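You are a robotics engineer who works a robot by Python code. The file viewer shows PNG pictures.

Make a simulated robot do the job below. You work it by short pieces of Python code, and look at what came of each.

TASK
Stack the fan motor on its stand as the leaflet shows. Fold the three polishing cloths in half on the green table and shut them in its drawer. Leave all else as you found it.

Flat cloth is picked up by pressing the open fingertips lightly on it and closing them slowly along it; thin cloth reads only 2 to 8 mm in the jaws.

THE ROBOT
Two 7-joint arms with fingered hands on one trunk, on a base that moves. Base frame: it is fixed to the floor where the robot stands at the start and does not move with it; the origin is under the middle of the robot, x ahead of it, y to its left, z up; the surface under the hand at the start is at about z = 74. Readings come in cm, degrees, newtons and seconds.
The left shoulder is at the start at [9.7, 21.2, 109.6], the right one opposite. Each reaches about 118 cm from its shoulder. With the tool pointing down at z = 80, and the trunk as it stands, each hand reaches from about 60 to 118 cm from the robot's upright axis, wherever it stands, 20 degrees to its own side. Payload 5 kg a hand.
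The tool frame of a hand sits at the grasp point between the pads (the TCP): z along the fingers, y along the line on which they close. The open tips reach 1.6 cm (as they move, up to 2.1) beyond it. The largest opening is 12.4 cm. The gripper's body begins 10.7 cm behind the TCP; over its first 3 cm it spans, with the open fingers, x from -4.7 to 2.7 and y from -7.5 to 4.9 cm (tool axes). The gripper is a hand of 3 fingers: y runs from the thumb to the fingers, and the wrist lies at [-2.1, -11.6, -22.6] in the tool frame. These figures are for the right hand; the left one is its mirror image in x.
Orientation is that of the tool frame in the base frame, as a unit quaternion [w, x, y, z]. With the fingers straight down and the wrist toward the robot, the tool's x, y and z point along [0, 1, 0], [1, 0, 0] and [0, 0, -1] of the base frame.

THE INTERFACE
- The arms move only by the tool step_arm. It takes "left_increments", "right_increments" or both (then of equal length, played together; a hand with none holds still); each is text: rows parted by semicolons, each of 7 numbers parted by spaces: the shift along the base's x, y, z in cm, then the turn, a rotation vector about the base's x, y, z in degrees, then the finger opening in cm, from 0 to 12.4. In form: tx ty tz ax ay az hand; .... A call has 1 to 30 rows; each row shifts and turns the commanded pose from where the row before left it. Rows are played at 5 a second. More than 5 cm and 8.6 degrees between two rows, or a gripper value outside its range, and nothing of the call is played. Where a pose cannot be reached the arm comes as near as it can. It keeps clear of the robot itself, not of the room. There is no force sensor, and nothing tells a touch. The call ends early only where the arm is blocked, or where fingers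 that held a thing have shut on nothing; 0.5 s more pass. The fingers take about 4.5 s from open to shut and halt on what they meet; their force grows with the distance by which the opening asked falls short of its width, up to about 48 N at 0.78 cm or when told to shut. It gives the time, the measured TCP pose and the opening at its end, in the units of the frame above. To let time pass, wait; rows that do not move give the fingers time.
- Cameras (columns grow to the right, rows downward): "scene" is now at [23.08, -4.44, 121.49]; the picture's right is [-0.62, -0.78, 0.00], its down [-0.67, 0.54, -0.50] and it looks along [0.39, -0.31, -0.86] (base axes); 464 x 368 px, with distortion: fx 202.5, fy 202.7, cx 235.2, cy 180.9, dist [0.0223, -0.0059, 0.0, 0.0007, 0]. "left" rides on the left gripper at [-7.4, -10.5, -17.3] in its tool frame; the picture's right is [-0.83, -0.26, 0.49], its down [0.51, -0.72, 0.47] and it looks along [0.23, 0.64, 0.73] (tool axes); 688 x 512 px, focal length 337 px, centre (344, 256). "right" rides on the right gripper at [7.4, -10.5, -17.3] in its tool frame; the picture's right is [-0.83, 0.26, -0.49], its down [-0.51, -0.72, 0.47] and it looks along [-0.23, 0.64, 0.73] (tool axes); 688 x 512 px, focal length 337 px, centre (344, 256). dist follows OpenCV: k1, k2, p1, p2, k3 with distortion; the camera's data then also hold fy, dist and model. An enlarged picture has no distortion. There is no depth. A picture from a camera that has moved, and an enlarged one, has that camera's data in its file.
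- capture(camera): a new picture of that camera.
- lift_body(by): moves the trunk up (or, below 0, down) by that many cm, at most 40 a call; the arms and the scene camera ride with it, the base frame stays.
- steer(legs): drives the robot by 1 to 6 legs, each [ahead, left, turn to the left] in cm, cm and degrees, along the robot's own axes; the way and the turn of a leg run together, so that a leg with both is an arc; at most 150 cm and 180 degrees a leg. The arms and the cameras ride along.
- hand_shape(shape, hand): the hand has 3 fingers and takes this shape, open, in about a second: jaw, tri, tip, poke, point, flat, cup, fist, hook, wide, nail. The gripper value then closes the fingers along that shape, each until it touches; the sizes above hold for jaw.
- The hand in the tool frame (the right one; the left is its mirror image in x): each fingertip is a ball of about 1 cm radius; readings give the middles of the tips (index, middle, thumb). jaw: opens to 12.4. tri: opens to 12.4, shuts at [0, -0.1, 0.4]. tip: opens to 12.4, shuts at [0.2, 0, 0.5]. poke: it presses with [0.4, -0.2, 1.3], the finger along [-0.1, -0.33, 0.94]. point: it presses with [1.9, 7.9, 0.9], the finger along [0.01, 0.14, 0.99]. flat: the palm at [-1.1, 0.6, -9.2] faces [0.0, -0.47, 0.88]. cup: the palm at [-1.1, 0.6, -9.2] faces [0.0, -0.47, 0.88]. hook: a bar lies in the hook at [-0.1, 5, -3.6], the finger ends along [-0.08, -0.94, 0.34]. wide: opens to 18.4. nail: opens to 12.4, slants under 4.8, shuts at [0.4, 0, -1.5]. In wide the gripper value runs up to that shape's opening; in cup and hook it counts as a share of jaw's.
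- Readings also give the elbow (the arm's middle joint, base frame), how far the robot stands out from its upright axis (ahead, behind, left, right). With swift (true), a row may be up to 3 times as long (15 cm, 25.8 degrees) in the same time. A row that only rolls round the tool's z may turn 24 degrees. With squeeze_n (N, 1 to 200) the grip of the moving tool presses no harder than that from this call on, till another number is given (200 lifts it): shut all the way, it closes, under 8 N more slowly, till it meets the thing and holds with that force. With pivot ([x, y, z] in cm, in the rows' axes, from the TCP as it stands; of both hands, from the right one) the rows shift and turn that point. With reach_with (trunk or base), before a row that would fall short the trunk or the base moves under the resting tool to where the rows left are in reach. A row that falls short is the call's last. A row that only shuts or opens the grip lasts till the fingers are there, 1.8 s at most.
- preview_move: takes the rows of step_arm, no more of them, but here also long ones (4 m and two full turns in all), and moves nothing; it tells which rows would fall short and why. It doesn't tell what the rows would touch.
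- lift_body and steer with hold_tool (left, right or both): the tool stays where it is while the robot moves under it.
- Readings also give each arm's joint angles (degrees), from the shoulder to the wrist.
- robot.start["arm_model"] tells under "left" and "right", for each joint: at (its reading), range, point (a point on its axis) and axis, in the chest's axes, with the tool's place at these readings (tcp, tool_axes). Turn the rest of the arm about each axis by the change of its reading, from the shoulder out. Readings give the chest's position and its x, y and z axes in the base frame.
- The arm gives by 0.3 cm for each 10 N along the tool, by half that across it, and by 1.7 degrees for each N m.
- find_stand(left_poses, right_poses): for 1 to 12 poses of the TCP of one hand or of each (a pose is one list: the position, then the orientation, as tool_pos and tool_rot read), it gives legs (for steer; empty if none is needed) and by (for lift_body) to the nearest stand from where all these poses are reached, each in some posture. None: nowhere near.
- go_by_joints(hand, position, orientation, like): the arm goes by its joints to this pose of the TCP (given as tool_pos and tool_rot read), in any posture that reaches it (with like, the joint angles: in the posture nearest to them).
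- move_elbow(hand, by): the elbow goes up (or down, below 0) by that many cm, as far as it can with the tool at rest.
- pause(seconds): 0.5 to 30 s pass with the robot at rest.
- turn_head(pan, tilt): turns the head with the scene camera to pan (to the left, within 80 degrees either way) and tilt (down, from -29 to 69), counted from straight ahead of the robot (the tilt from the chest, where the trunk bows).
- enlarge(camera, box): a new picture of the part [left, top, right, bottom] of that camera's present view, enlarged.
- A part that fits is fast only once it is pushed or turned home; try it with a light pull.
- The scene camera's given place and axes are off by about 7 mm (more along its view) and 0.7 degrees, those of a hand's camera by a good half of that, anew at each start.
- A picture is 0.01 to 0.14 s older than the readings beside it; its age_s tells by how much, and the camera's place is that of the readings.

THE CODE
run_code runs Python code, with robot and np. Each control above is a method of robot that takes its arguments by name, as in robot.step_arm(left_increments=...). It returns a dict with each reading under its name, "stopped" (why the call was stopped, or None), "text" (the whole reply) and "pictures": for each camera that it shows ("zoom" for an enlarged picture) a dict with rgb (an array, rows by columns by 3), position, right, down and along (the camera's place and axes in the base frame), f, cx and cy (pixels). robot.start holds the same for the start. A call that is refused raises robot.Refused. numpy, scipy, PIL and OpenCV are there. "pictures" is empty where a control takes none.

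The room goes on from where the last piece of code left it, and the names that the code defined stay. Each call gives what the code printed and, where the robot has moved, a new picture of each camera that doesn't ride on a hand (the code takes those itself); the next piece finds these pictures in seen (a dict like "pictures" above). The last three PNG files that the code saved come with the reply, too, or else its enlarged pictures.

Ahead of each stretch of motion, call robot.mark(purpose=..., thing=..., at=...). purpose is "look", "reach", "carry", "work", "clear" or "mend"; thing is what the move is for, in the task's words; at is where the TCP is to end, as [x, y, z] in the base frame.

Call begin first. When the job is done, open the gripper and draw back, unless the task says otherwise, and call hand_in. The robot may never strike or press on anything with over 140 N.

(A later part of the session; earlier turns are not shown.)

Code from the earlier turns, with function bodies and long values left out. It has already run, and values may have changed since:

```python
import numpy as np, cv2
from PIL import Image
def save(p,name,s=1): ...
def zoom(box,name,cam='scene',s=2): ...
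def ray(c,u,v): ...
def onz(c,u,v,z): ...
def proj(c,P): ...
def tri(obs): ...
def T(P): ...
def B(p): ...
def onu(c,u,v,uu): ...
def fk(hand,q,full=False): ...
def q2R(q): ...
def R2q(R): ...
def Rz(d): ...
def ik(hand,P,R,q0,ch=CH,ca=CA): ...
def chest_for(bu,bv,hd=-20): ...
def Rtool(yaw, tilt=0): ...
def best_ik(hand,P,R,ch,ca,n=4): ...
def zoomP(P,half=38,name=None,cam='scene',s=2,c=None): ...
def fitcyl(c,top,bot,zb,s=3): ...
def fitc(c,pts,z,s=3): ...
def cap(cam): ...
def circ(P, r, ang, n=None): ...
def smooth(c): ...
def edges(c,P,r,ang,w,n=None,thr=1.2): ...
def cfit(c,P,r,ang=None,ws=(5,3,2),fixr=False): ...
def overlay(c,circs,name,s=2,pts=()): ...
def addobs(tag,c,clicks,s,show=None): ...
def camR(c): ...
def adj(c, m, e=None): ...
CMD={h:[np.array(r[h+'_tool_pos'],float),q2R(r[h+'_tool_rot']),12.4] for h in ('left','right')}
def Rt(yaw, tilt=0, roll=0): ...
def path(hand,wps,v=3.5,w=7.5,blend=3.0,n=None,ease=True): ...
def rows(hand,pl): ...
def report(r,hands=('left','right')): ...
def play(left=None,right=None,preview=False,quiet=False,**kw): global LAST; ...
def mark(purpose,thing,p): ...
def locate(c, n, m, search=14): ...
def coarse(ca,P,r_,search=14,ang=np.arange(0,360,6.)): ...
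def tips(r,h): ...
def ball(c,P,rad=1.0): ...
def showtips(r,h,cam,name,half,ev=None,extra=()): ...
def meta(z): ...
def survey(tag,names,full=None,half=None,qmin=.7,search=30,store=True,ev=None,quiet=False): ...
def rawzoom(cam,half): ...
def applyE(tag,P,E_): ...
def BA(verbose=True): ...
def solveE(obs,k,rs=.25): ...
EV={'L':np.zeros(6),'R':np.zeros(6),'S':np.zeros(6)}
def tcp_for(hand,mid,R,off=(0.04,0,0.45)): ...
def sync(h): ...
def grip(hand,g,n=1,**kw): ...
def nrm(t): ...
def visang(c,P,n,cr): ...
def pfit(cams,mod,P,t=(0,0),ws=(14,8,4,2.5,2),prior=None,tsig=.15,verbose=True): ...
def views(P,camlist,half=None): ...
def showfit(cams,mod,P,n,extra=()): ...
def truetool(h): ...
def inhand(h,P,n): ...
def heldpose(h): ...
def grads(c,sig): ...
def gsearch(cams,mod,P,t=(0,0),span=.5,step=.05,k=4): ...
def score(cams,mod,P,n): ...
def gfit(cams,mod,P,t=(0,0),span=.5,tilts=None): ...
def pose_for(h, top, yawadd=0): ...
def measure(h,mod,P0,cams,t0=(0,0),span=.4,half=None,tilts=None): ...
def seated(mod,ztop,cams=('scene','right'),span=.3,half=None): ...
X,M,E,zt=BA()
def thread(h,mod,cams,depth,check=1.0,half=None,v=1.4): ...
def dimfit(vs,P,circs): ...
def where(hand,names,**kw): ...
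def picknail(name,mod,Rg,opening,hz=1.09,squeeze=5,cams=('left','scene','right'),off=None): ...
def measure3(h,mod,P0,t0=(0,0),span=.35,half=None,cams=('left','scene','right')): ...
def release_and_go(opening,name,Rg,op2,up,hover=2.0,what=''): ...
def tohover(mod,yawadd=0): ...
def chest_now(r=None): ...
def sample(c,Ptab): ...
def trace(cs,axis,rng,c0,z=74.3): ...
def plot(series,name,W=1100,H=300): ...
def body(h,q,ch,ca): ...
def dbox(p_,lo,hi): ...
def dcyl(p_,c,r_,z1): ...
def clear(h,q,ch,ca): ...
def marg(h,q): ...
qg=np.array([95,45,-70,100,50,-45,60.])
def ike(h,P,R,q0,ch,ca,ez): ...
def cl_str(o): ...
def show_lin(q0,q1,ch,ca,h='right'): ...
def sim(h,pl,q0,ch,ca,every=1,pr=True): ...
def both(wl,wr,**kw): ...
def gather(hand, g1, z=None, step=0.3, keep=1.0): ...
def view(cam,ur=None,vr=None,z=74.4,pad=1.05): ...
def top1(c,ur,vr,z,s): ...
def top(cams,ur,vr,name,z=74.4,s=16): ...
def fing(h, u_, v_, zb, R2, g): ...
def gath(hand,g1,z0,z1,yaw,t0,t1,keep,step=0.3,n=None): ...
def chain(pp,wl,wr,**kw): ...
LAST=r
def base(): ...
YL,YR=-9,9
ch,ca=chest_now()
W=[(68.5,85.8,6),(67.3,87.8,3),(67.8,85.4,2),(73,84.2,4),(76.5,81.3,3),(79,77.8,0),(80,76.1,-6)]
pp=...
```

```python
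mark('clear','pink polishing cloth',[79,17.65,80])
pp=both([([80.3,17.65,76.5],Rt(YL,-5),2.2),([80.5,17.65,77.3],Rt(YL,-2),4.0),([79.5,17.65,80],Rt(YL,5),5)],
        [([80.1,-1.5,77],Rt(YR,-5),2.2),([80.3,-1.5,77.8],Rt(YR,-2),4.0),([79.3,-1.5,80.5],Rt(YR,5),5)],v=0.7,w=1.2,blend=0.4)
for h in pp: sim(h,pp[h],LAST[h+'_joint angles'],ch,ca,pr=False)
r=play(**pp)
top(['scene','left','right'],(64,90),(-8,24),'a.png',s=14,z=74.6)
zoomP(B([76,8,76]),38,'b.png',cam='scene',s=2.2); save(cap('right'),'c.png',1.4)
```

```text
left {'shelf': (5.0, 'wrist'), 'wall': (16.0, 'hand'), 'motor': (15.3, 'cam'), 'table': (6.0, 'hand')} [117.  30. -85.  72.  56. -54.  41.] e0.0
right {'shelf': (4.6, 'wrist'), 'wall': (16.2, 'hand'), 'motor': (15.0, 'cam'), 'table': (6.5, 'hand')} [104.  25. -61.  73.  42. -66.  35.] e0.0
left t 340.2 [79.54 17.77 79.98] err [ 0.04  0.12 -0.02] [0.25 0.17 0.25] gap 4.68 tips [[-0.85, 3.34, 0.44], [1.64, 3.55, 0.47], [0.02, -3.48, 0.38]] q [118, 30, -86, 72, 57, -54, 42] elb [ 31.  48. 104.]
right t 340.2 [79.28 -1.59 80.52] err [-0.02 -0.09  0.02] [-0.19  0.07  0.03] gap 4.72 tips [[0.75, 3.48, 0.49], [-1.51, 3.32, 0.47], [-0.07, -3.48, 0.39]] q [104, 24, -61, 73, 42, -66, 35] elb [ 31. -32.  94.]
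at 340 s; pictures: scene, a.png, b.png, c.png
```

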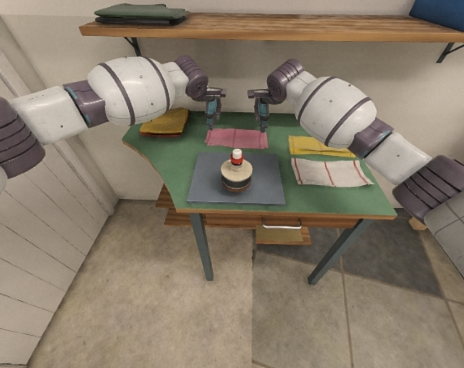

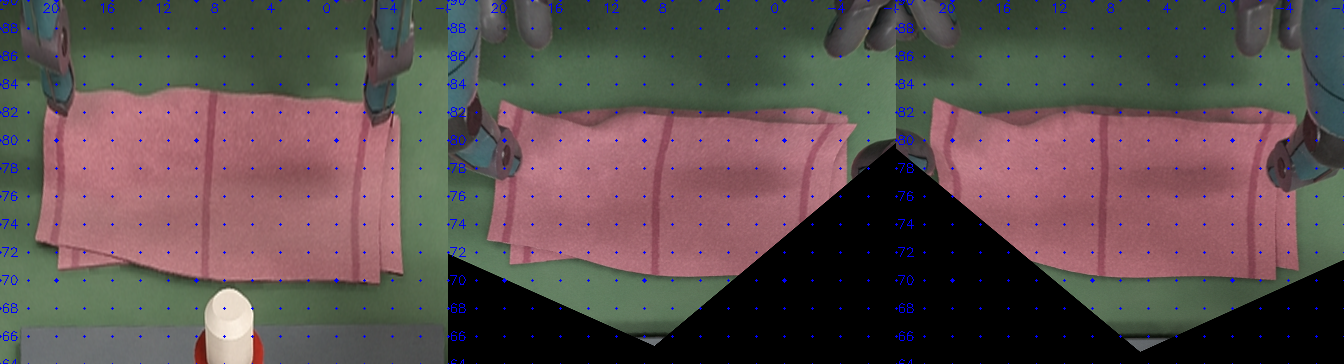

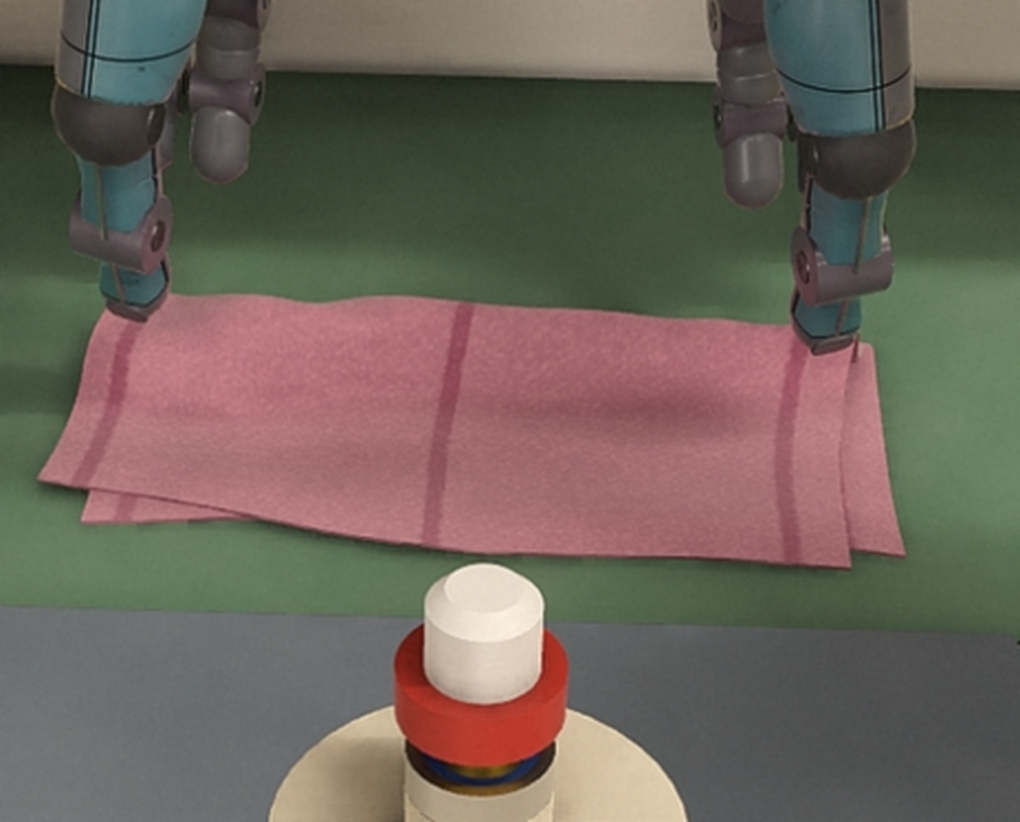

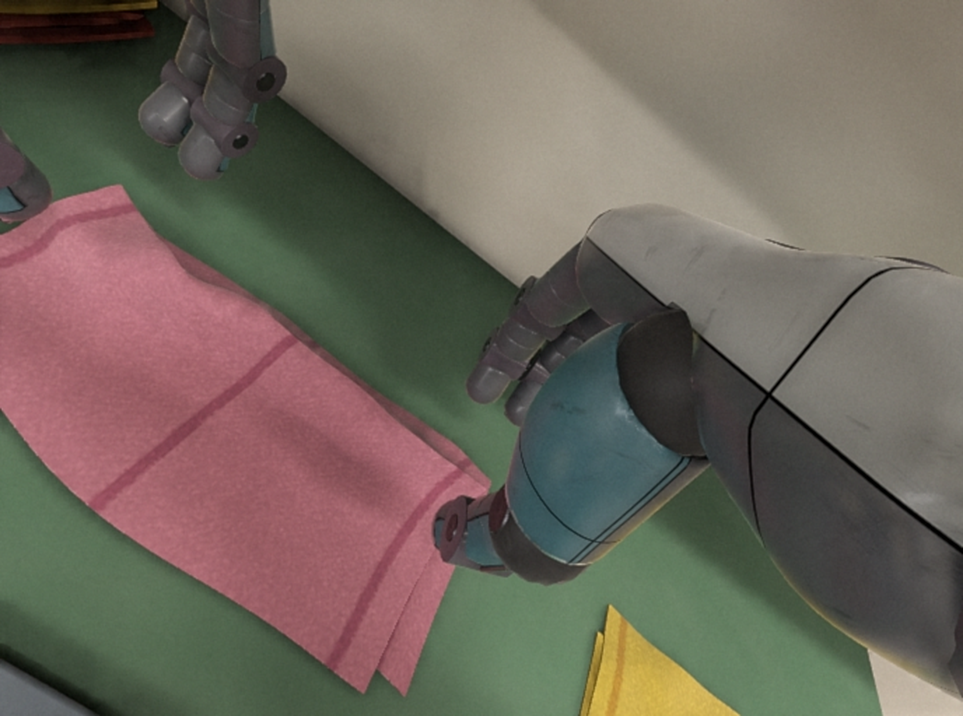

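```python
def Rh(yaw,tilt):
    return Rt(yaw,tilt)
for bu,bv,hd in [(-30,-3,0),(-37,-14,0)]:
    ch,ca=chest_for(bu,bv,-20+hd); print('BASE',bu,bv)
    tests=[('grasp','right',[39.8,-7.7,67.5],Rh(8,68)),('pulled','right',[15,-7.7,67.5],Rh(8,68)),('pulled30','right',[15,-7.7,67.5],Rh(8,35)),
           ('pinkL','left',[80,17.5,75.6],Rt(-9)),('pinkR','right',[80,-1.5,76],Rt(9)),
           ('yelL','left',[68,-16,75.6],Rt(-6)),('yelR','right',[68,-35,76],Rt(12)),('whL','left',[62,-15.3,75.6],Rt(-6)),
           ('inL','left',[33,-8,66],Rt(-9,8)),('inR','right',[33,-27,66],Rt(9,8)),('hangL','left',[21,-8,88],Rt(-9,0)),('hangR','right',[21,-27,88],Rt(9,0)),('inL2','left',[33,11,66],Rt(-9,8)),('hangL2','left',[21,11,88],Rt(-9,0))]
    for nm,h,p_,R2 in tests:
        out=[]
        for ez in (92,104):
            q,e=ike(h,B(p_),R2,qg,ch,ca,ez)
            out.append('%s e%.1f m%d M%.0f'%(q.round().astype(int).tolist(),e,marg(h,q),clear(h,q,ch,ca)['motor'][0]))
        print(nm,' | '.join(out))
```

```text
BASE -30 -3
grasp [94, 39, -114, 111, -62, -89, 118] e0.0 m26 M14 | [104, 34, -128, 111, -54, -99, 124] e0.0 m16 M14
pulled [82, 38, -127, 128, -82, -109, 102] e0.0 m6 M35 | [85, 36, -131, 128, -80, -113, 103] e0.0 m2 M35
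pulled30 [99, 35, -132, 142, -38, -110, 109] e1.7 m2 M31 | [102, 32, -136, 142, -35, -113, 113] e1.7 m2 M31
pinkL [104, 9, -25, 34, 29, -62, -4] e0.0 m32 M8 | [119, 18, -92, 34, 84, -46, 9] e0.0 m32 M12
pinkR [109, -10, -11, 20, 5, -57, 5] e0.0 m13 M11 | [119, -2, -92, 20, 78, -47, 18] e0.0 m18 M13
yelL [102, 2, -59, 58, 30, -72, 42] e0.0 m25 M2 | [119, 6, -94, 59, 56, -59, 57] e0.0 m29 M5
yelR [96, 38, -48, 69, 55, -64, 9] e0.0 m51 M32 | [117, 44, -89, 69, 75, -48, 18] e0.0 m53 M32
whL [102, 10, -67, 73, 34, -76, 52] e0.0 m33 M3 | [119, 12, -94, 74, 52, -64, 66] e0.0 m35 M5
inL [102, 32, -97, 123, 17, -83, 89] e0.0 m21 M12 | [121, 27, -117, 123, 23, -76, 107] e0.0 m21 M12
inR [68, 67, -58, 129, 21, -59, 61] e0.0 m15 M29 | [113, 68, -110, 129, 16, -53, 83] e0.0 m15 M29
hangL [107, 26, -72, 141, 47, -113, 88] e0.0 m2 M24 | [118, 28, -81, 141, 52, -105, 95] e0.0 m3 M24
hangR [69, 64, -22, 142, 63, -93, 47] e4.6 m2 M35 | [100, 77, -59, 142, 67, -78, 55] e4.6 m2 M35
inL2 [87, 57, -81, 130, 17, -68, 74] e0.0 m14 M7 | [118, 54, -116, 130, 16, -63, 93] e0.0 m14 M7
hangL2 [87, 48, -43, 142, 56, -106, 61] e5.0 m2 M17 | [109, 58, -68, 142, 61, -91, 70] e5.0 m2 M17
BASE -37 -14
grasp [100, 23, -116, 99, -50, -91, 120] e0.0 m24 M14 | [113, 14, -135, 99, -36, -102, 132] e0.1 m12 M14
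pulled [89, 23, -125, 120, -66, -113, 103] e0.0 m2 M35 | [89, 23, -125, 120, -66, -113, 103] e0.0 m2 M35
pulled30 [106, 21, -124, 134, -18, -110, 112] e0.0 m5 M31 | [116, 13, -134, 134, -9, -113, 126] e0.0 m2 M31
pinkL [118, 12, -82, 9, 92, -42, -16] e4.7 m7 M6 | [118, 12, -84, 9, 94, -42, -16] e4.7 m7 M6
pinkR [115, -14, -45, 9, 31, -42, 17] e7.6 m7 M9 | [115, -14, -44, 9, 29, -42, 17] e7.6 m7 M9
yelL [101, 2, -44, 47, 26, -67, 25] e0.0 m25 M7 | [119, 10, -93, 47, 64, -53, 42] e0.0 m33 M8
yelR [100, 21, -43, 54, 45, -65, 6] e0.0 m44 M32 | [118, 29, -90, 54, 76, -47, 18] e0.0 m52 M32
whL [102, 14, -60, 66, 36, -71, 39] e0.0 m37 M6 | [119, 18, -93, 66, 57, -57, 53] e0.0 m41 M8
inL [97, 44, -87, 119, 20, -70, 76] e0.0 m25 M12 | [119, 41, -114, 119, 22, -64, 95] e0.0 m25 M12
inR [91, 52, -80, 121, 21, -65, 70] e0.0 m23 M29 | [118, 50, -113, 121, 21, -58, 90] e0.0 m23 M29
hangL [95, 41, -56, 139, 46, -105, 68] e0.0 m5 M24 | [115, 47, -77, 139, 52, -92, 79] e0.0 m5 M24
hangR [89, 50, -48, 141, 49, -100, 61] e0.0 m3 M36 | [112, 58, -74, 141, 54, -87, 72] e0.0 m3 M36
inL2 [76, 63, -62, 120, 27, -55, 57] e0.0 m24 M7 | [115, 65, -108, 120, 23, -48, 78] e0.0 m24 M7
hangL2 [70, 63, -24, 140, 56, -91, 47] e0.0 m4 M21 | [98, 75, -58, 140, 59, -77, 56] e0.0 m4 M21
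at 340 s; pictures: none, as the robot has not moved
```

```python
import os,glob,json
fs=sorted(glob.glob('*.png')); print(len(fs),fs[:8],fs[-8:], os.getcwd())
for f in fs:
    if 'right' in f or 'left' in f:
        im=Image.open(f); print(f,im.info); break
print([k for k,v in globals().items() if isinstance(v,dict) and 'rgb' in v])
```

```text
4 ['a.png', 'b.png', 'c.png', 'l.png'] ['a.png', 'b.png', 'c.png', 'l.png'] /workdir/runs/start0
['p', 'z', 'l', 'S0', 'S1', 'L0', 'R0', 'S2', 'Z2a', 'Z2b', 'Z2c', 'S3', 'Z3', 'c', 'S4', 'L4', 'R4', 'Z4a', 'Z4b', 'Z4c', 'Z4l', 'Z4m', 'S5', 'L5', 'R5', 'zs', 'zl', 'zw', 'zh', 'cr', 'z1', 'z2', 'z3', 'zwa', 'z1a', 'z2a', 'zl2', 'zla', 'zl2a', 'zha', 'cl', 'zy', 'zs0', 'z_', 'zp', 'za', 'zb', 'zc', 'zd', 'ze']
at 340 s; pictures: none, as the robot has not moved
```

```python
names=['p','l','S0','S1','L0','R0','S2','S3','c','S4','L4','R4','S5','L5','R5','cr','cl']
pts=np.array([B([u_,v_,0]) for u_ in (-45,-55,-68) for v_ in (-40,-15,10,30)])
for n_ in names:
    c_=globals()[n_]
    if 'position' not in c_: continue
    q=proj(c_,pts); H,W=c_['rgb'].shape[:2]; w=(pts-np.array(c_['position']))@np.array(c_['along'])
    print(n_,T(c_['position']).round(0),T(c_['along']).round(2),int(((q[:,0]>0)&(q[:,0]<W)&(q[:,1]>0)&(q[:,1]<H)&(w>0)).sum()))
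```

```text
p [ 23.   4. 121.] [ 0.48 -0.16 -0.86] 0
l [ 61.   2. 113.] [ 0.52  0.43 -0.74] 0
S0 [  8.   5. 124.] [ 0.66 -0.   -0.75] 0
S1 [ 26.   5. 130.] [ 0.99 -0.09 -0.09] 0
L0 [ 61.   2. 113.] [ 0.52  0.43 -0.74] 0
R0 [ 52. -36. 102.] [ 0.69  0.   -0.73] 0
S2 [ 21.  -2. 124.] [ 0.38 -0.66 -0.64] 1
S3 [ 24.   9. 123.] [ 0.63  0.23 -0.74] 3
c [ 11. -37. 124.] [ 0.68  0.12 -0.72] 2
S4 [  8.   5. 123.] [ 0.67  0.01 -0.74] 0
L4 [ 40. -13. 113.] [ 0.64  0.23 -0.74] 0
R4 [ 19. -47. 102.] [ 0.65 -0.23 -0.73] 0
S5 [  8.   5. 123.] [ 0.67  0.01 -0.74] 0
L5 [ 36.  23. 100.] [ 0.58 -0.36 -0.73] 0
R5 [ 50. -23. 105.] [ 0.29  0.62 -0.73] 0
cr [66.  3. 99.] [ 0.93 -0.09 -0.36] 0
cl [66. 13. 98.] [ 0.93  0.09 -0.35] 0
at 340 s; pictures: none, as the robot has not moved
```

```python
def ride(b1,hd1,n=6):
    bx=LAST['robot x, y, heading']; b0=T([bx[0],bx[1],0])[:2]; h0=bx[2]
    for s in np.linspace(0,1,n):
        b=b0+(np.array(b1)-b0)*s; ch,ca=chest_for(b[0],b[1],h0+(hd1-20-h0)*s); ch[2]=LAST['chest position'][2]
        print(b.round(0),' || '.join('%s %s'%(T(ch+ca@fk(h,np.array(LAST[h+'_joint angles']))[0]).round(0),cl_str(clear(h,LAST[h+'_joint angles'],ch,ca))) for h in ('left','right')))
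ride((-37.5,-18),0.7)
ch,ca=chest_for(-37.5,-18,-19.3)
for nm,h,p_,R2,ez in [('grasp','right',[39.8,-7.7,67.5],Rt(14,68),84),('pulled','right',[14,-7.7,67.5],Rt(14,68),84),('pulled','right',[14,-7.7,67.5],Rt(14,60),84),('yelL','left',[68,-16,75.6],Rt(-6),102),('yelR','right',[68,-35,76],Rt(12),96),('inL2','left',[33,4,66],Rt(-9,8),100),('hangL2','left',[21,4,78],Rt(-9,0),100),('hangR','right',[21,-27,78],Rt(9,0),92)]:
    q,e=ike(h,B(p_),R2,qg,ch,ca,ez); print(nm,q.round().astype(int).tolist(),round(e,1),marg(h,q),cl_str(clear(h,q,ch,ca)),body(h,q,ch,ca)[12][0].round())
```

```text
[-21.   5.] [80. 18. 80.] s 5 w 18 m 15 t 10 || [79. -2. 80.] s 5 w 18 m 15 t 10
[-24.   1.] [76. 13. 80.] s 7 w 21 m 12 t 10 || [76. -6. 80.] s 7 w 22 m 14 t 10
[-28.  -4.] [73.  9. 80.] s 10 w 25 m 10 t 10 || [ 73. -11.  80.] s 10 w 25 m 14 t 10
[-31.  -9.] [70.  4. 80.] s 13 w 28 m 7 t 10 || [ 69. -16.  80.] s 13 w 28 m 16 t 10
[-34. -13.] [66. -1. 80.] s 16 w 31 m 6 t 10 || [ 66. -20.  80.] s 16 w 32 m 20 t 10
[-38. -18.] [63. -6. 80.] s 18 w 35 m 8 t 10 || [ 63. -25.  80.] s 18 w 35 m 24 t 10
grasp [86, 26, -97, 97, -63, -73, 114] 0.0 42.0 s 51 w 65 m 14 t 3 [  6. -56.  81.]
pulled [86, 23, -121, 119, -69, -104, 102] 0.0 11.0 s 65 w 88 m 36 t 29 [  6. -55.  79.]
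pulled [87, 24, -119, 123, -60, -102, 100] 0.0 13.0 s 64 w 88 m 35 t 28 [  6. -56.  80.]
yelL [116, 12, -85, 48, 60, -54, 37] 0.0 35.0 s 14 w 29 m 8 t 5 [ 19.  10. 102.]
yelR [106, 24, -60, 53, 54, -59, 14] 0.0 47.0 s 14 w 29 m 32 t 6 [ 16. -55.  96.]
inL2 [105, 61, -96, 120, 24, -53, 74] 0.0 24.0 s 49 w 65 m 7 t 3 [ -4.  44. 100.]
hangL2 [94, 69, -69, 139, 44, -73, 62] 0.0 5.0 s 51 w 76 m 18 t 18 [-11.  47. 100.]
hangR [91, 50, -67, 139, 37, -90, 69] 0.0 5.0 s 51 w 76 m 35 t 18 [  1. -73.  92.]
at 340 s; pictures: none, as the robot has not moved
```

```python
mark('reach','drawer handle',[62.5,-25,80.5])
t0=LAST['t']
r=robot.steer(legs=[[-16.8,-23.2,0]]); LAST=r
print(r['stopped'],r['t']-t0); sync('left'); sync('right'); report(r); base()
zh2=adj(zoomP(B([39,-7.7,67.5]),36,'a.png',s=2.2),M['S'])
overlay(zh2,[],'a.png',s=2.2,pts=[B([38.95,-1.79,67.6]),B([39.15,-13.64,67.46])])
```

```text
None 2.5
left t 342.7 [62.93 -6.03 80.24] err [0. 0. 0.] [0. 0. 0.] gap 4.75 tips [[-0.91, 3.54, 0.59], [1.64, 3.55, 0.47], [0.02, -3.48, 0.38]] q [118, 30, -86, 72, 57, -54, 42] elb [ 14.  25. 104.]
right t 342.7 [ 62.71 -25.29  80.65] err [0. 0. 0.] [0. 0. 0.] gap 4.75 tips [[0.75, 3.48, 0.49], [-1.51, 3.32, 0.47], [-0.07, -3.48, 0.39]] q [104, 24, -61, 73, 42, -66, 35] elb [ 15. -56.  94.]
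base [-37.18 -18.72   0.  ] 0.5 [-29.52 -18.3  110.62]
at 343 s; pictures: scene, a.png
```

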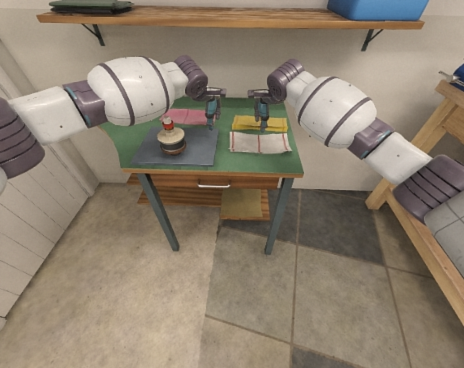

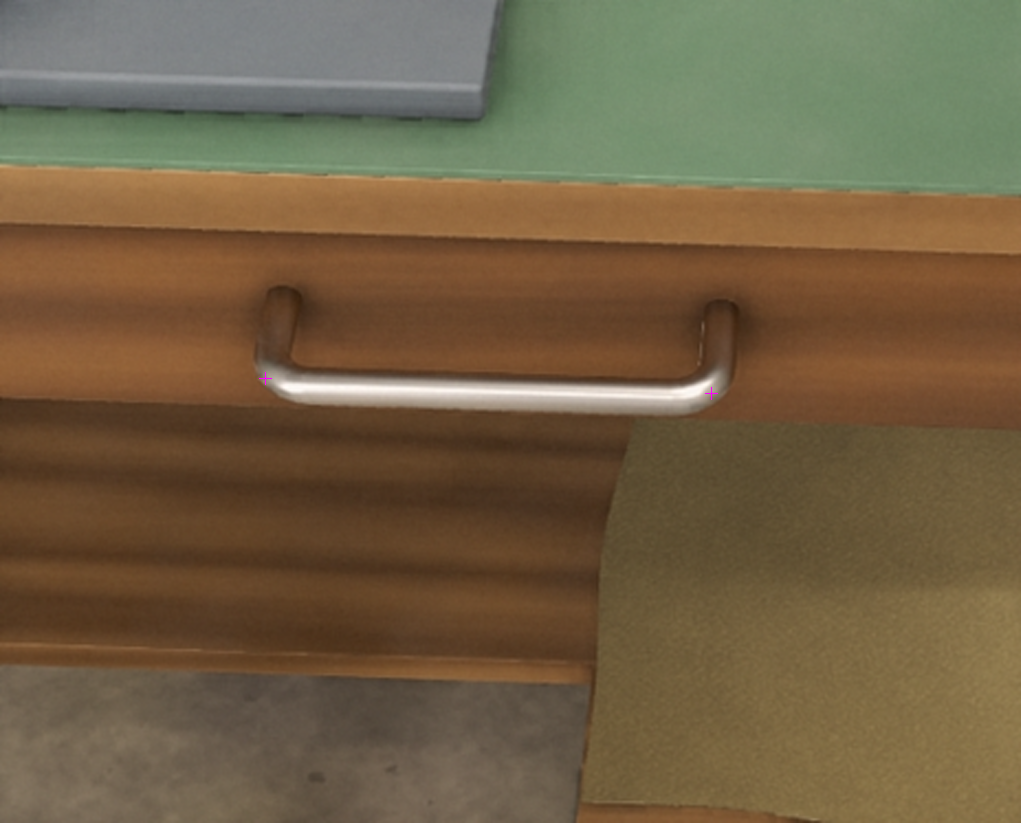

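```python
ch,ca=chest_now()
RH=Rt(10,77)
pr=path('right',[([50,-23.5,83.5],Rt(10,22),4),([35,-17,79.5],Rt(10,50),3),([30,-10.5,71],Rt(10,72),2.5),([33,-8.2,67.6],RH,2.5),([36,-7.7,67.5],RH,2.5)],v=3.0,w=7,blend=2.5)
q_=sim('right',pr,LAST['right_joint angles'],ch,ca,3)
sv=CMD['right']; CMD['right']=list(pr[-1]); p2=path('right',[([39.6,-7.7,67.5],RH,2.5),([14,-7.9,67.5],RH,0)],v=4,blend=0); CMD['right']=sv
sim('right',p2,q_,ch,ca,4)
print(len(pr),len(p2))
pv=play(right=pr+p2,preview=True)
```

```text
r 0 [ 61. -25.  81.] [103, 26, -61, 78, 40, -67, 37] e0.0 el [ 14. -57.  94.] s 19 w 37 m 24 t 11
r 3 [ 53. -24.  83.] [95, 34, -59, 101, 26, -67, 50] e0.0 el [  9. -63.  90.] s 24 w 47 m 24 t 11
r 6 [ 45. -21.  82.] [85, 37, -60, 116, 4, -67, 62] e0.0 el [  4. -66.  85.] s 33 w 56 m 22 t 9
r 9 [ 37. -18.  80.] [74, 37, -63, 125, -25, -67, 72] e0.0 el [ -1. -65.  79.] s 43 w 66 m 22 t 11
r 12 [ 32. -13.  75.] [64, 32, -70, 119, -60, -64, 88] e0.0 el [ -6. -62.  73.] s 52 w 72 m 23 t 12
r 15 [32. -9. 69.] [63, 26, -77, 102, -85, -68, 106] e0.0 el [ -6. -57.  70.] s 57 w 73 m 21 t 11
r 17 [36. -8. 68.] [65, 23, -77, 95, -86, -67, 111] e0.0 el [ -4. -54.  70.] s 55 w 69 m 17 t 8
r 0 [38. -8. 68.] [66, 22, -76, 93, -86, -66, 112] e0.0 el [ -3. -54.  71.] s 54 w 68 m 16 t 6
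r 4 [27. -8. 68.] [60, 25, -79, 104, -89, -71, 105] e0.0 el [ -9. -56.  69.] s 62 w 79 m 25 t 17
r 8 [14. -8. 68.] [52, 27, -85, 113, -97, -77, 99] e0.0 el [-15. -58.  67.] s 72 w 91 m 36 t 30
18 9
27 every row is in reach
right fingertips at the last pose, as now bent (base frame): [[12.0, -11.5, 70.7], [11.6, -13.7, 70.6], [10.2, -12.0, 63.9]]
at 343 s; pictures: scene
```

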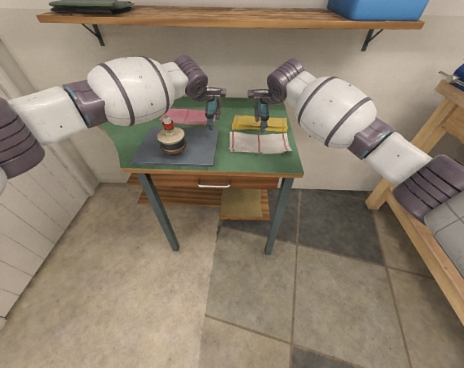

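```python
mark('reach','drawer handle',[39.6,-7.7,67.5])
r=play(right=pr)
print(T(tips(LAST,'right')))
cr=view('right'); z_=adj(zoomP(B([38,-7.7,67.5]),150,None,cam='right'),M['R'],EV['R'])
bar=[B([39.05,v_,67.53]) for v_ in np.arange(-12,-2,1.5)]
overlay(z_,[ball(z_,t) for t in tips(LAST,'right')],'a.png',s=1.5,pts=bar)
z2_=showtips(LAST,'right','scene','b.png',26,None)
```

```text
right t 346.8 [36.09 -7.47 67.44] err [ 0.09  0.23 -0.06] [-0.2   0.04 -0.2 ] gap 2.48 tips [[0.81, 2.19, 0.43], [-1.43, 2.22, 0.46], [-0.01, -2.44, 0.4]] q [64, 22, -76, 95, -87, -66, 110] elb [ -5. -54.  70.]
[[36.85 -6.51 69.47]
 [37.27 -8.71 69.5 ]
 [35.93 -7.51 64.97]]
at 347 s; pictures: scene, a.png, b.png
```

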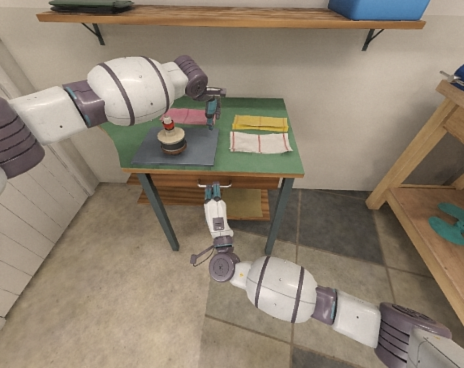

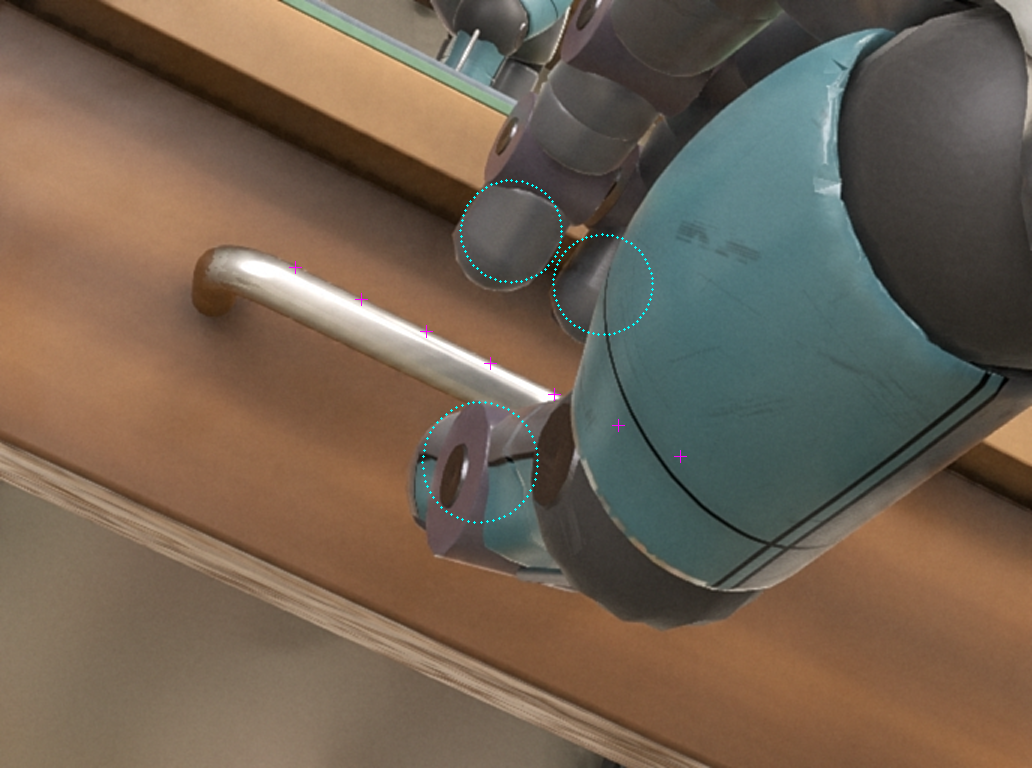

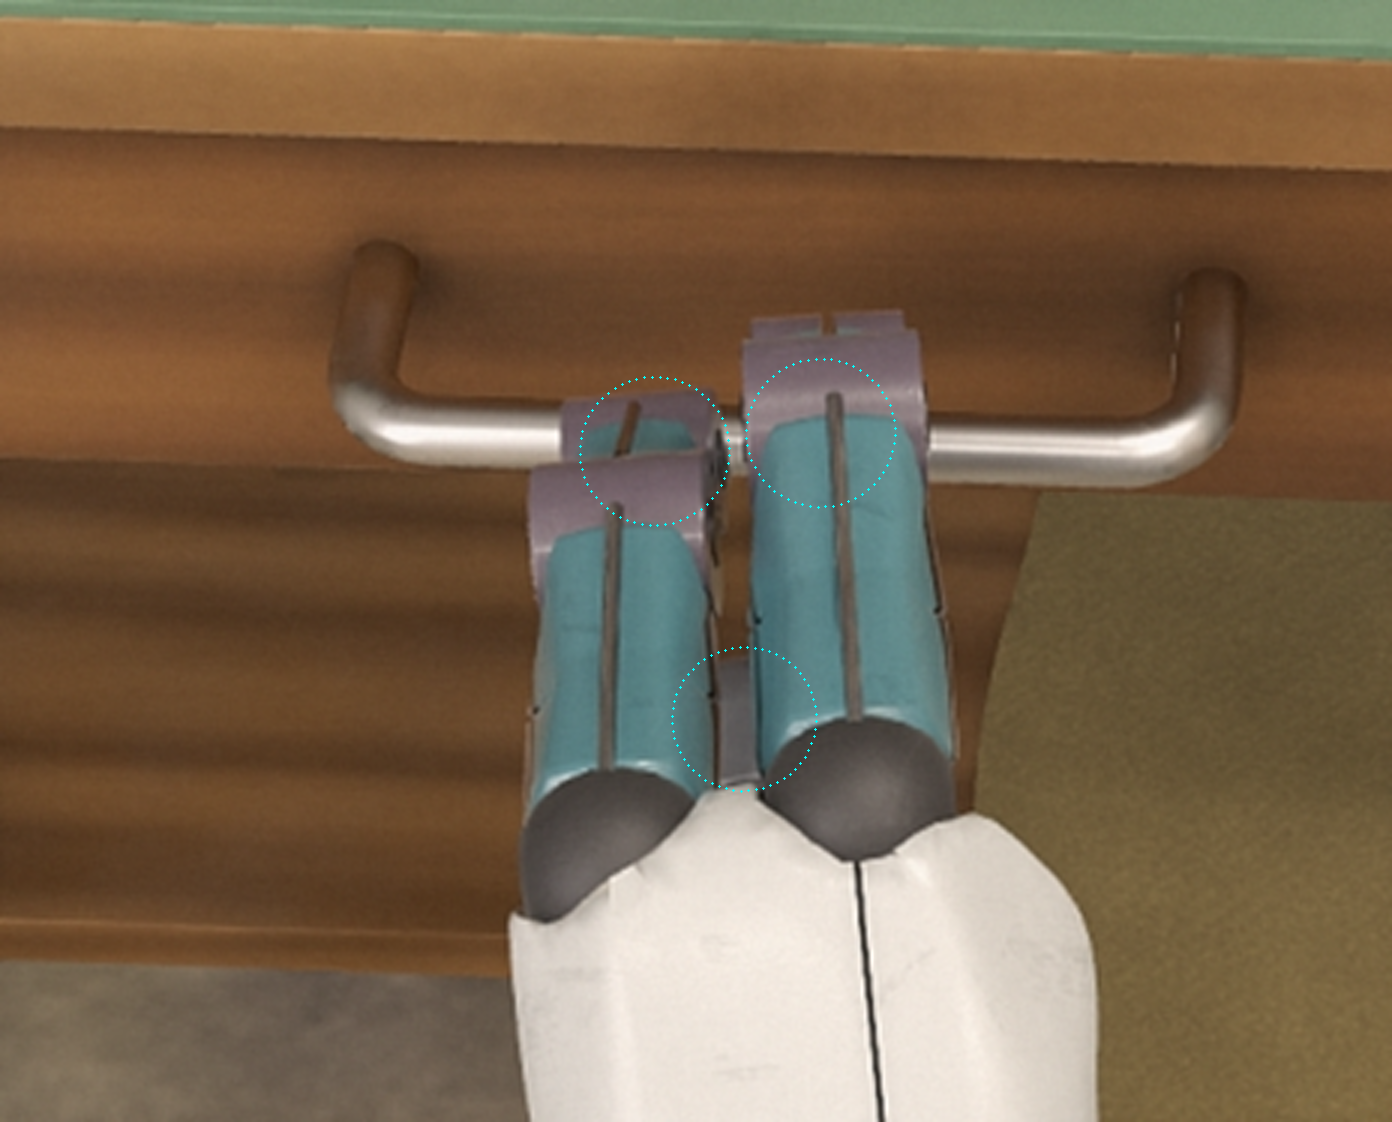

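```python
pr=path('right',[([39.3,-7.9,67.35],RH,2.3)],v=1.0)
r=play(right=pr,squeeze_n=45)
r=grip('right',0,2)
print(T(tips(LAST,'right')))
z_=zoomP(B([39,-7.7,67.5]),130,'a.png',cam='right',s=1.4)
```

```text
right t 348.1 [39.36 -7.68 67.22] err [ 0.06  0.22 -0.13] [-0.2   0.04 -0.2 ] gap 2.38 tips [[0.73, 2.08, 0.44], [-1.49, 1.98, 0.38], [-0.01, -2.14, 0.4]] q [66, 21, -74, 91, -86, -64, 113] elb [ -3. -53.  70.]
right t 349.6 [40.19 -7.87 66.82] err [ 0.89  0.03 -0.53] [-0.16  0.28 -0.32] gap 0.07 tips [[0.78, 0.85, 0.47], [-1.46, 0.21, 0.12], [0.09, -0.4, 0.09]] q [66, 21, -74, 90, -86, -64, 113] elb [ -3. -53.  70.]
[[40.7  -6.99 67.54]
 [40.59 -9.28 67.  ]
 [40.17 -7.78 66.41]]
at 350 s; pictures: scene, a.png
```

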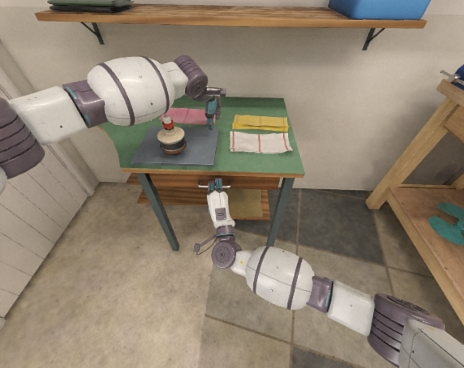

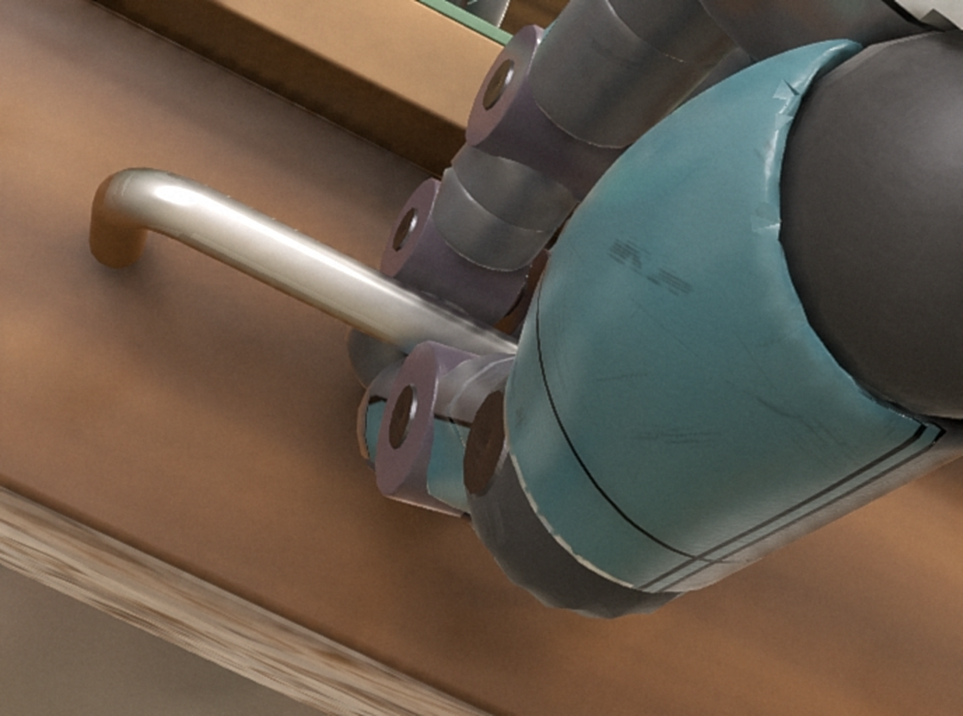

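```python
mark('work','drawer',[15,-8.1,67])
pr=path('right',[([38.4,-8.05,67.0],RH,0)],v=0.25)
r=play(right=pr)
print(T(tips(LAST,'right')))
z_=adj(zoomP(B([39,-7.7,67.5]),36,None),M['S'])
overlay(z_,[],'a.png',s=2.2,pts=[B([38.95,-1.79,67.6]),B([39.15,-13.64,67.46])])
```

```text
right t 351.0 [39.18 -7.91 66.73] err [ 0.78  0.14 -0.27] [ 0.    0.27 -0.52] gap 0.0 tips [[0.92, 0.77, 0.4], [-1.46, 0.21, 0.12], [0.26, -0.32, 0.05]] q [66, 21, -74, 91, -87, -65, 113] elb [ -4. -53.  70.]
[[39.58 -6.91 67.39]
 [39.58 -9.32 66.91]
 [39.11 -7.65 66.41]]
at 351 s; pictures: scene, a.png
```

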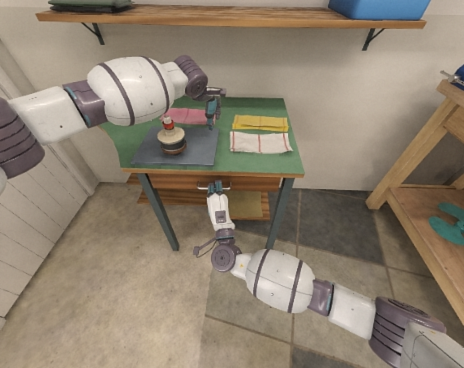

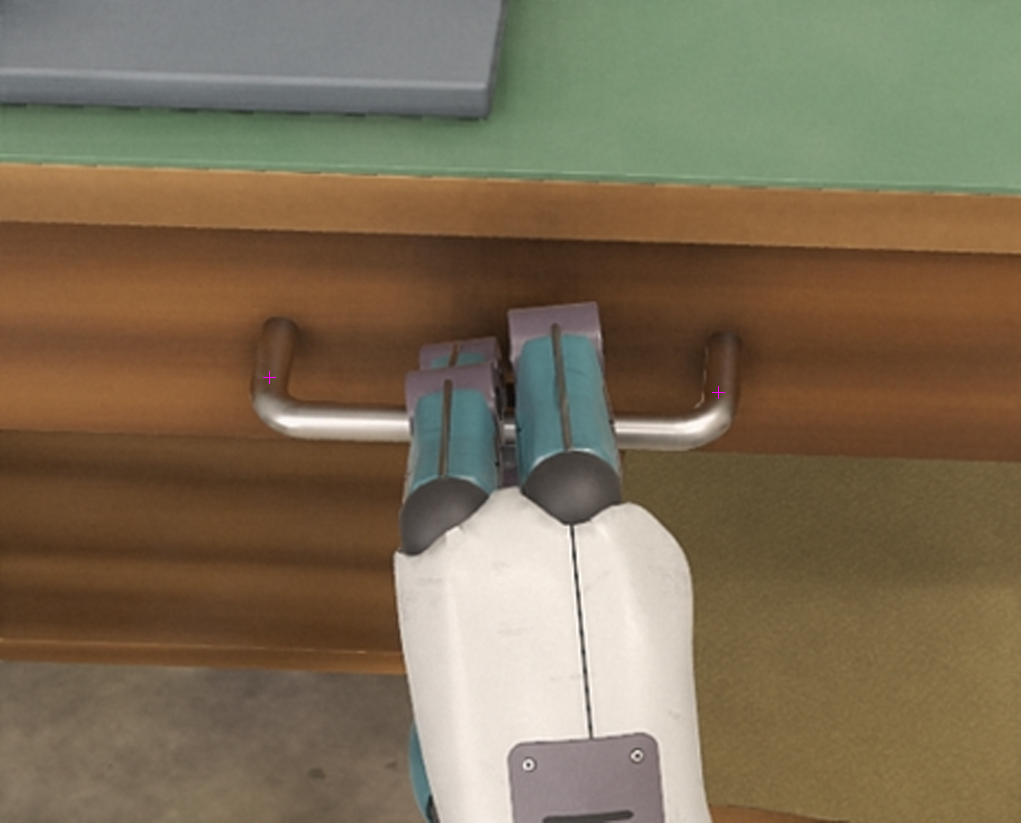

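```python
pr=path('right',[([22.3,-8.15,66.9],RH,0)],v=1.5)
r=play(right=pr)
z_=adj(zoomP(B([34,-7.7,67.5]),75,'a.png',s=2.2),M['S'])
save(cap('right'),'b.png',1.3)
```

```text
right t 353.8 [23.09 -8.01 66.61] err [ 0.79  0.14 -0.29] [ 0.    0.27 -0.52] gap 0.0 tips [[0.92, 0.77, 0.4], [-1.46, 0.21, 0.12], [0.26, -0.32, 0.05]] q [56, 26, -80, 106, -92, -73, 104] elb [-11. -57.  68.]
at 354 s; pictures: scene, a.png, b.png
```

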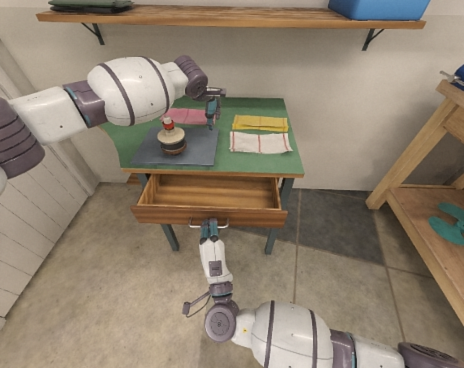

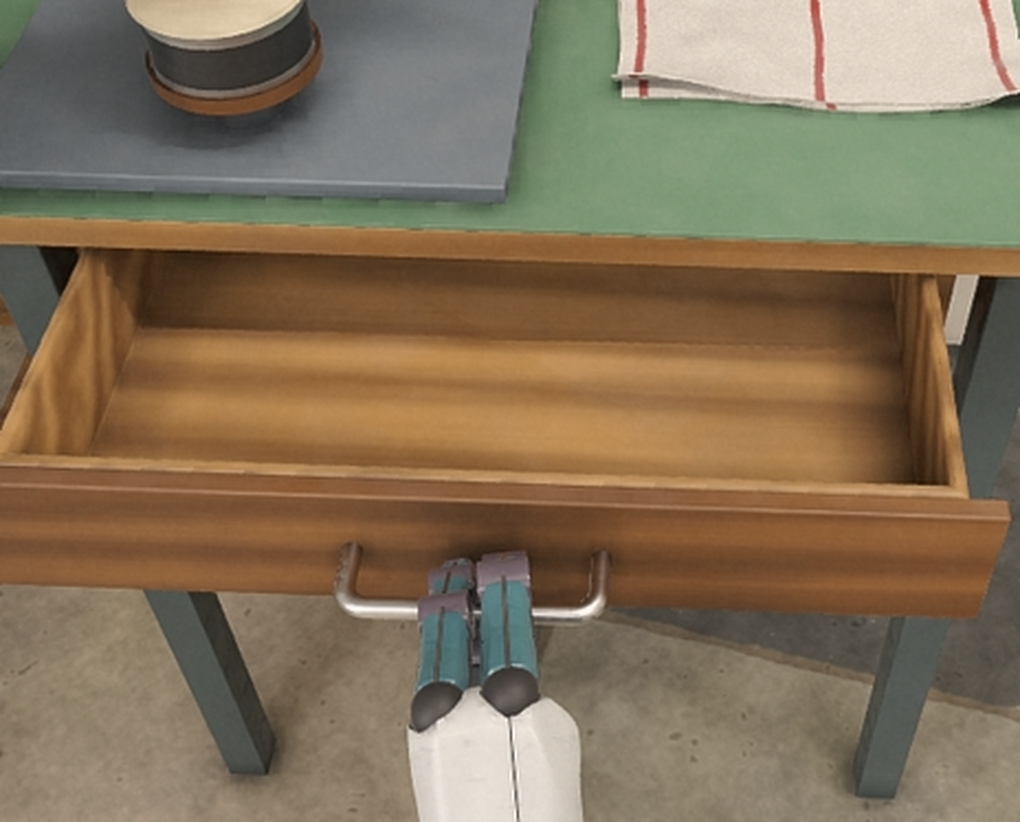

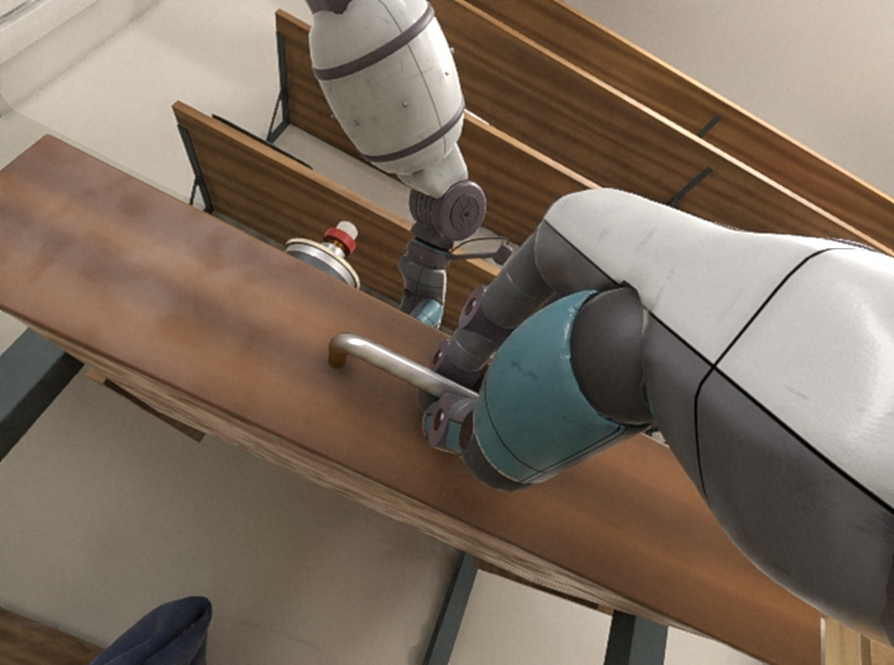

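```python
f=lambda x,y,z:T(onz(z_,x/2.2,y/2.2,z))
print('handle',f(343,601,67.5),f(598,612,67.5))
for zt_ in (70.5,71,71.5):
    print(zt_,'panel top R front/back',f(1008,518,zt_),f(1006,502,zt_),'box front inner R',f(950,487,zt_),'outer',f(968,497,zt_),'side R inner at table',f(918,274,zt_),'L inner',f(17,456,zt_),f(97,250,zt_))
for zf in (63.8,64.3,64.8,65.3):
    print(zf,'floor BL',f(140,325,zf),'BR',f(903,350,zf),'L',f(91,457,zf),'R',f(914,484,zf))
print('panel bottom',T(onu(z_,978/2.2,617/2.2,25.0)),T(onu(z_,1008/2.2,518/2.2,25.0)))
```

```text
handle [21.85 -1.97 67.5 ] [ 21.84 -13.84  67.5 ]
70.5 panel top R front/back [ 25.92 -32.69  70.5 ] [ 26.82 -32.72  70.5 ] box front inner R [ 27.56 -30.18  70.5 ] outer [ 27.02 -30.97  70.5 ] side R inner at table [ 41.72 -29.94  70.5 ] L inner [27.17 14.29 70.5 ] [41.23 14.97 70.5 ]
71 panel top R front/back [ 25.57 -32.55  71.  ] [ 26.46 -32.58  71.  ] box front inner R [ 27.19 -30.06  71.  ] outer [ 26.66 -30.84  71.  ] side R inner at table [ 41.22 -29.82  71.  ] L inner [26.81 14.   71.  ] [40.73 14.67 71.  ]
71.5 panel top R front/back [ 25.21 -32.4   71.5 ] [ 26.1  -32.43  71.5 ] box front inner R [ 26.82 -29.94  71.5 ] outer [ 26.29 -30.71  71.5 ] side R inner at table [ 40.72 -29.7   71.5 ] L inner [26.44 13.7  71.5 ] [40.24 14.37 71.5 ]
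63.8 floor BL [41.82 14.52 63.8 ] BR [ 42.15 -30.1   63.8 ] L [32.19 14.28 63.8 ] R [ 32.59 -29.9   63.8 ]
64.3 floor BL [41.38 14.25 64.3 ] BR [ 41.7  -29.99  64.3 ] L [31.82 14.02 64.3 ] R [ 32.22 -29.8   64.3 ]
64.8 floor BL [40.93 13.99 64.8 ] BR [ 41.25 -29.89  64.8 ] L [31.45 13.75 64.8 ] R [ 31.85 -29.69  64.8 ]
65.3 floor BL [40.48 13.72 65.3 ] BR [ 40.8  -29.78  65.3 ] L [31.09 13.49 65.3 ] R [ 31.48 -29.59  65.3 ]
panel bottom [ 25.   -32.5   63.24] [ 25.   -32.32  71.8 ]
at 354 s; pictures: none, as the robot has not moved
```

```python
z1=adj(zoomP(B([42,13,66]),16,None),M['S']); z2=adj(zoomP(B([42,-29,66]),16,None),M['S'])
for z__,v_,nm in ((z1,14.25,'a.png'),(z2,-29.95,'b.png')):
    zz=dict(z__); zz['rgb']=np.clip((z__['rgb']/255.)**0.7*255,0,255)
    overlay(zz,[],nm,s=2,pts=[B([u_,v_,64.3]) for u_ in (38,41.5,45,48)])
```

```text
at 354 s; pictures: a.png, b.png
```

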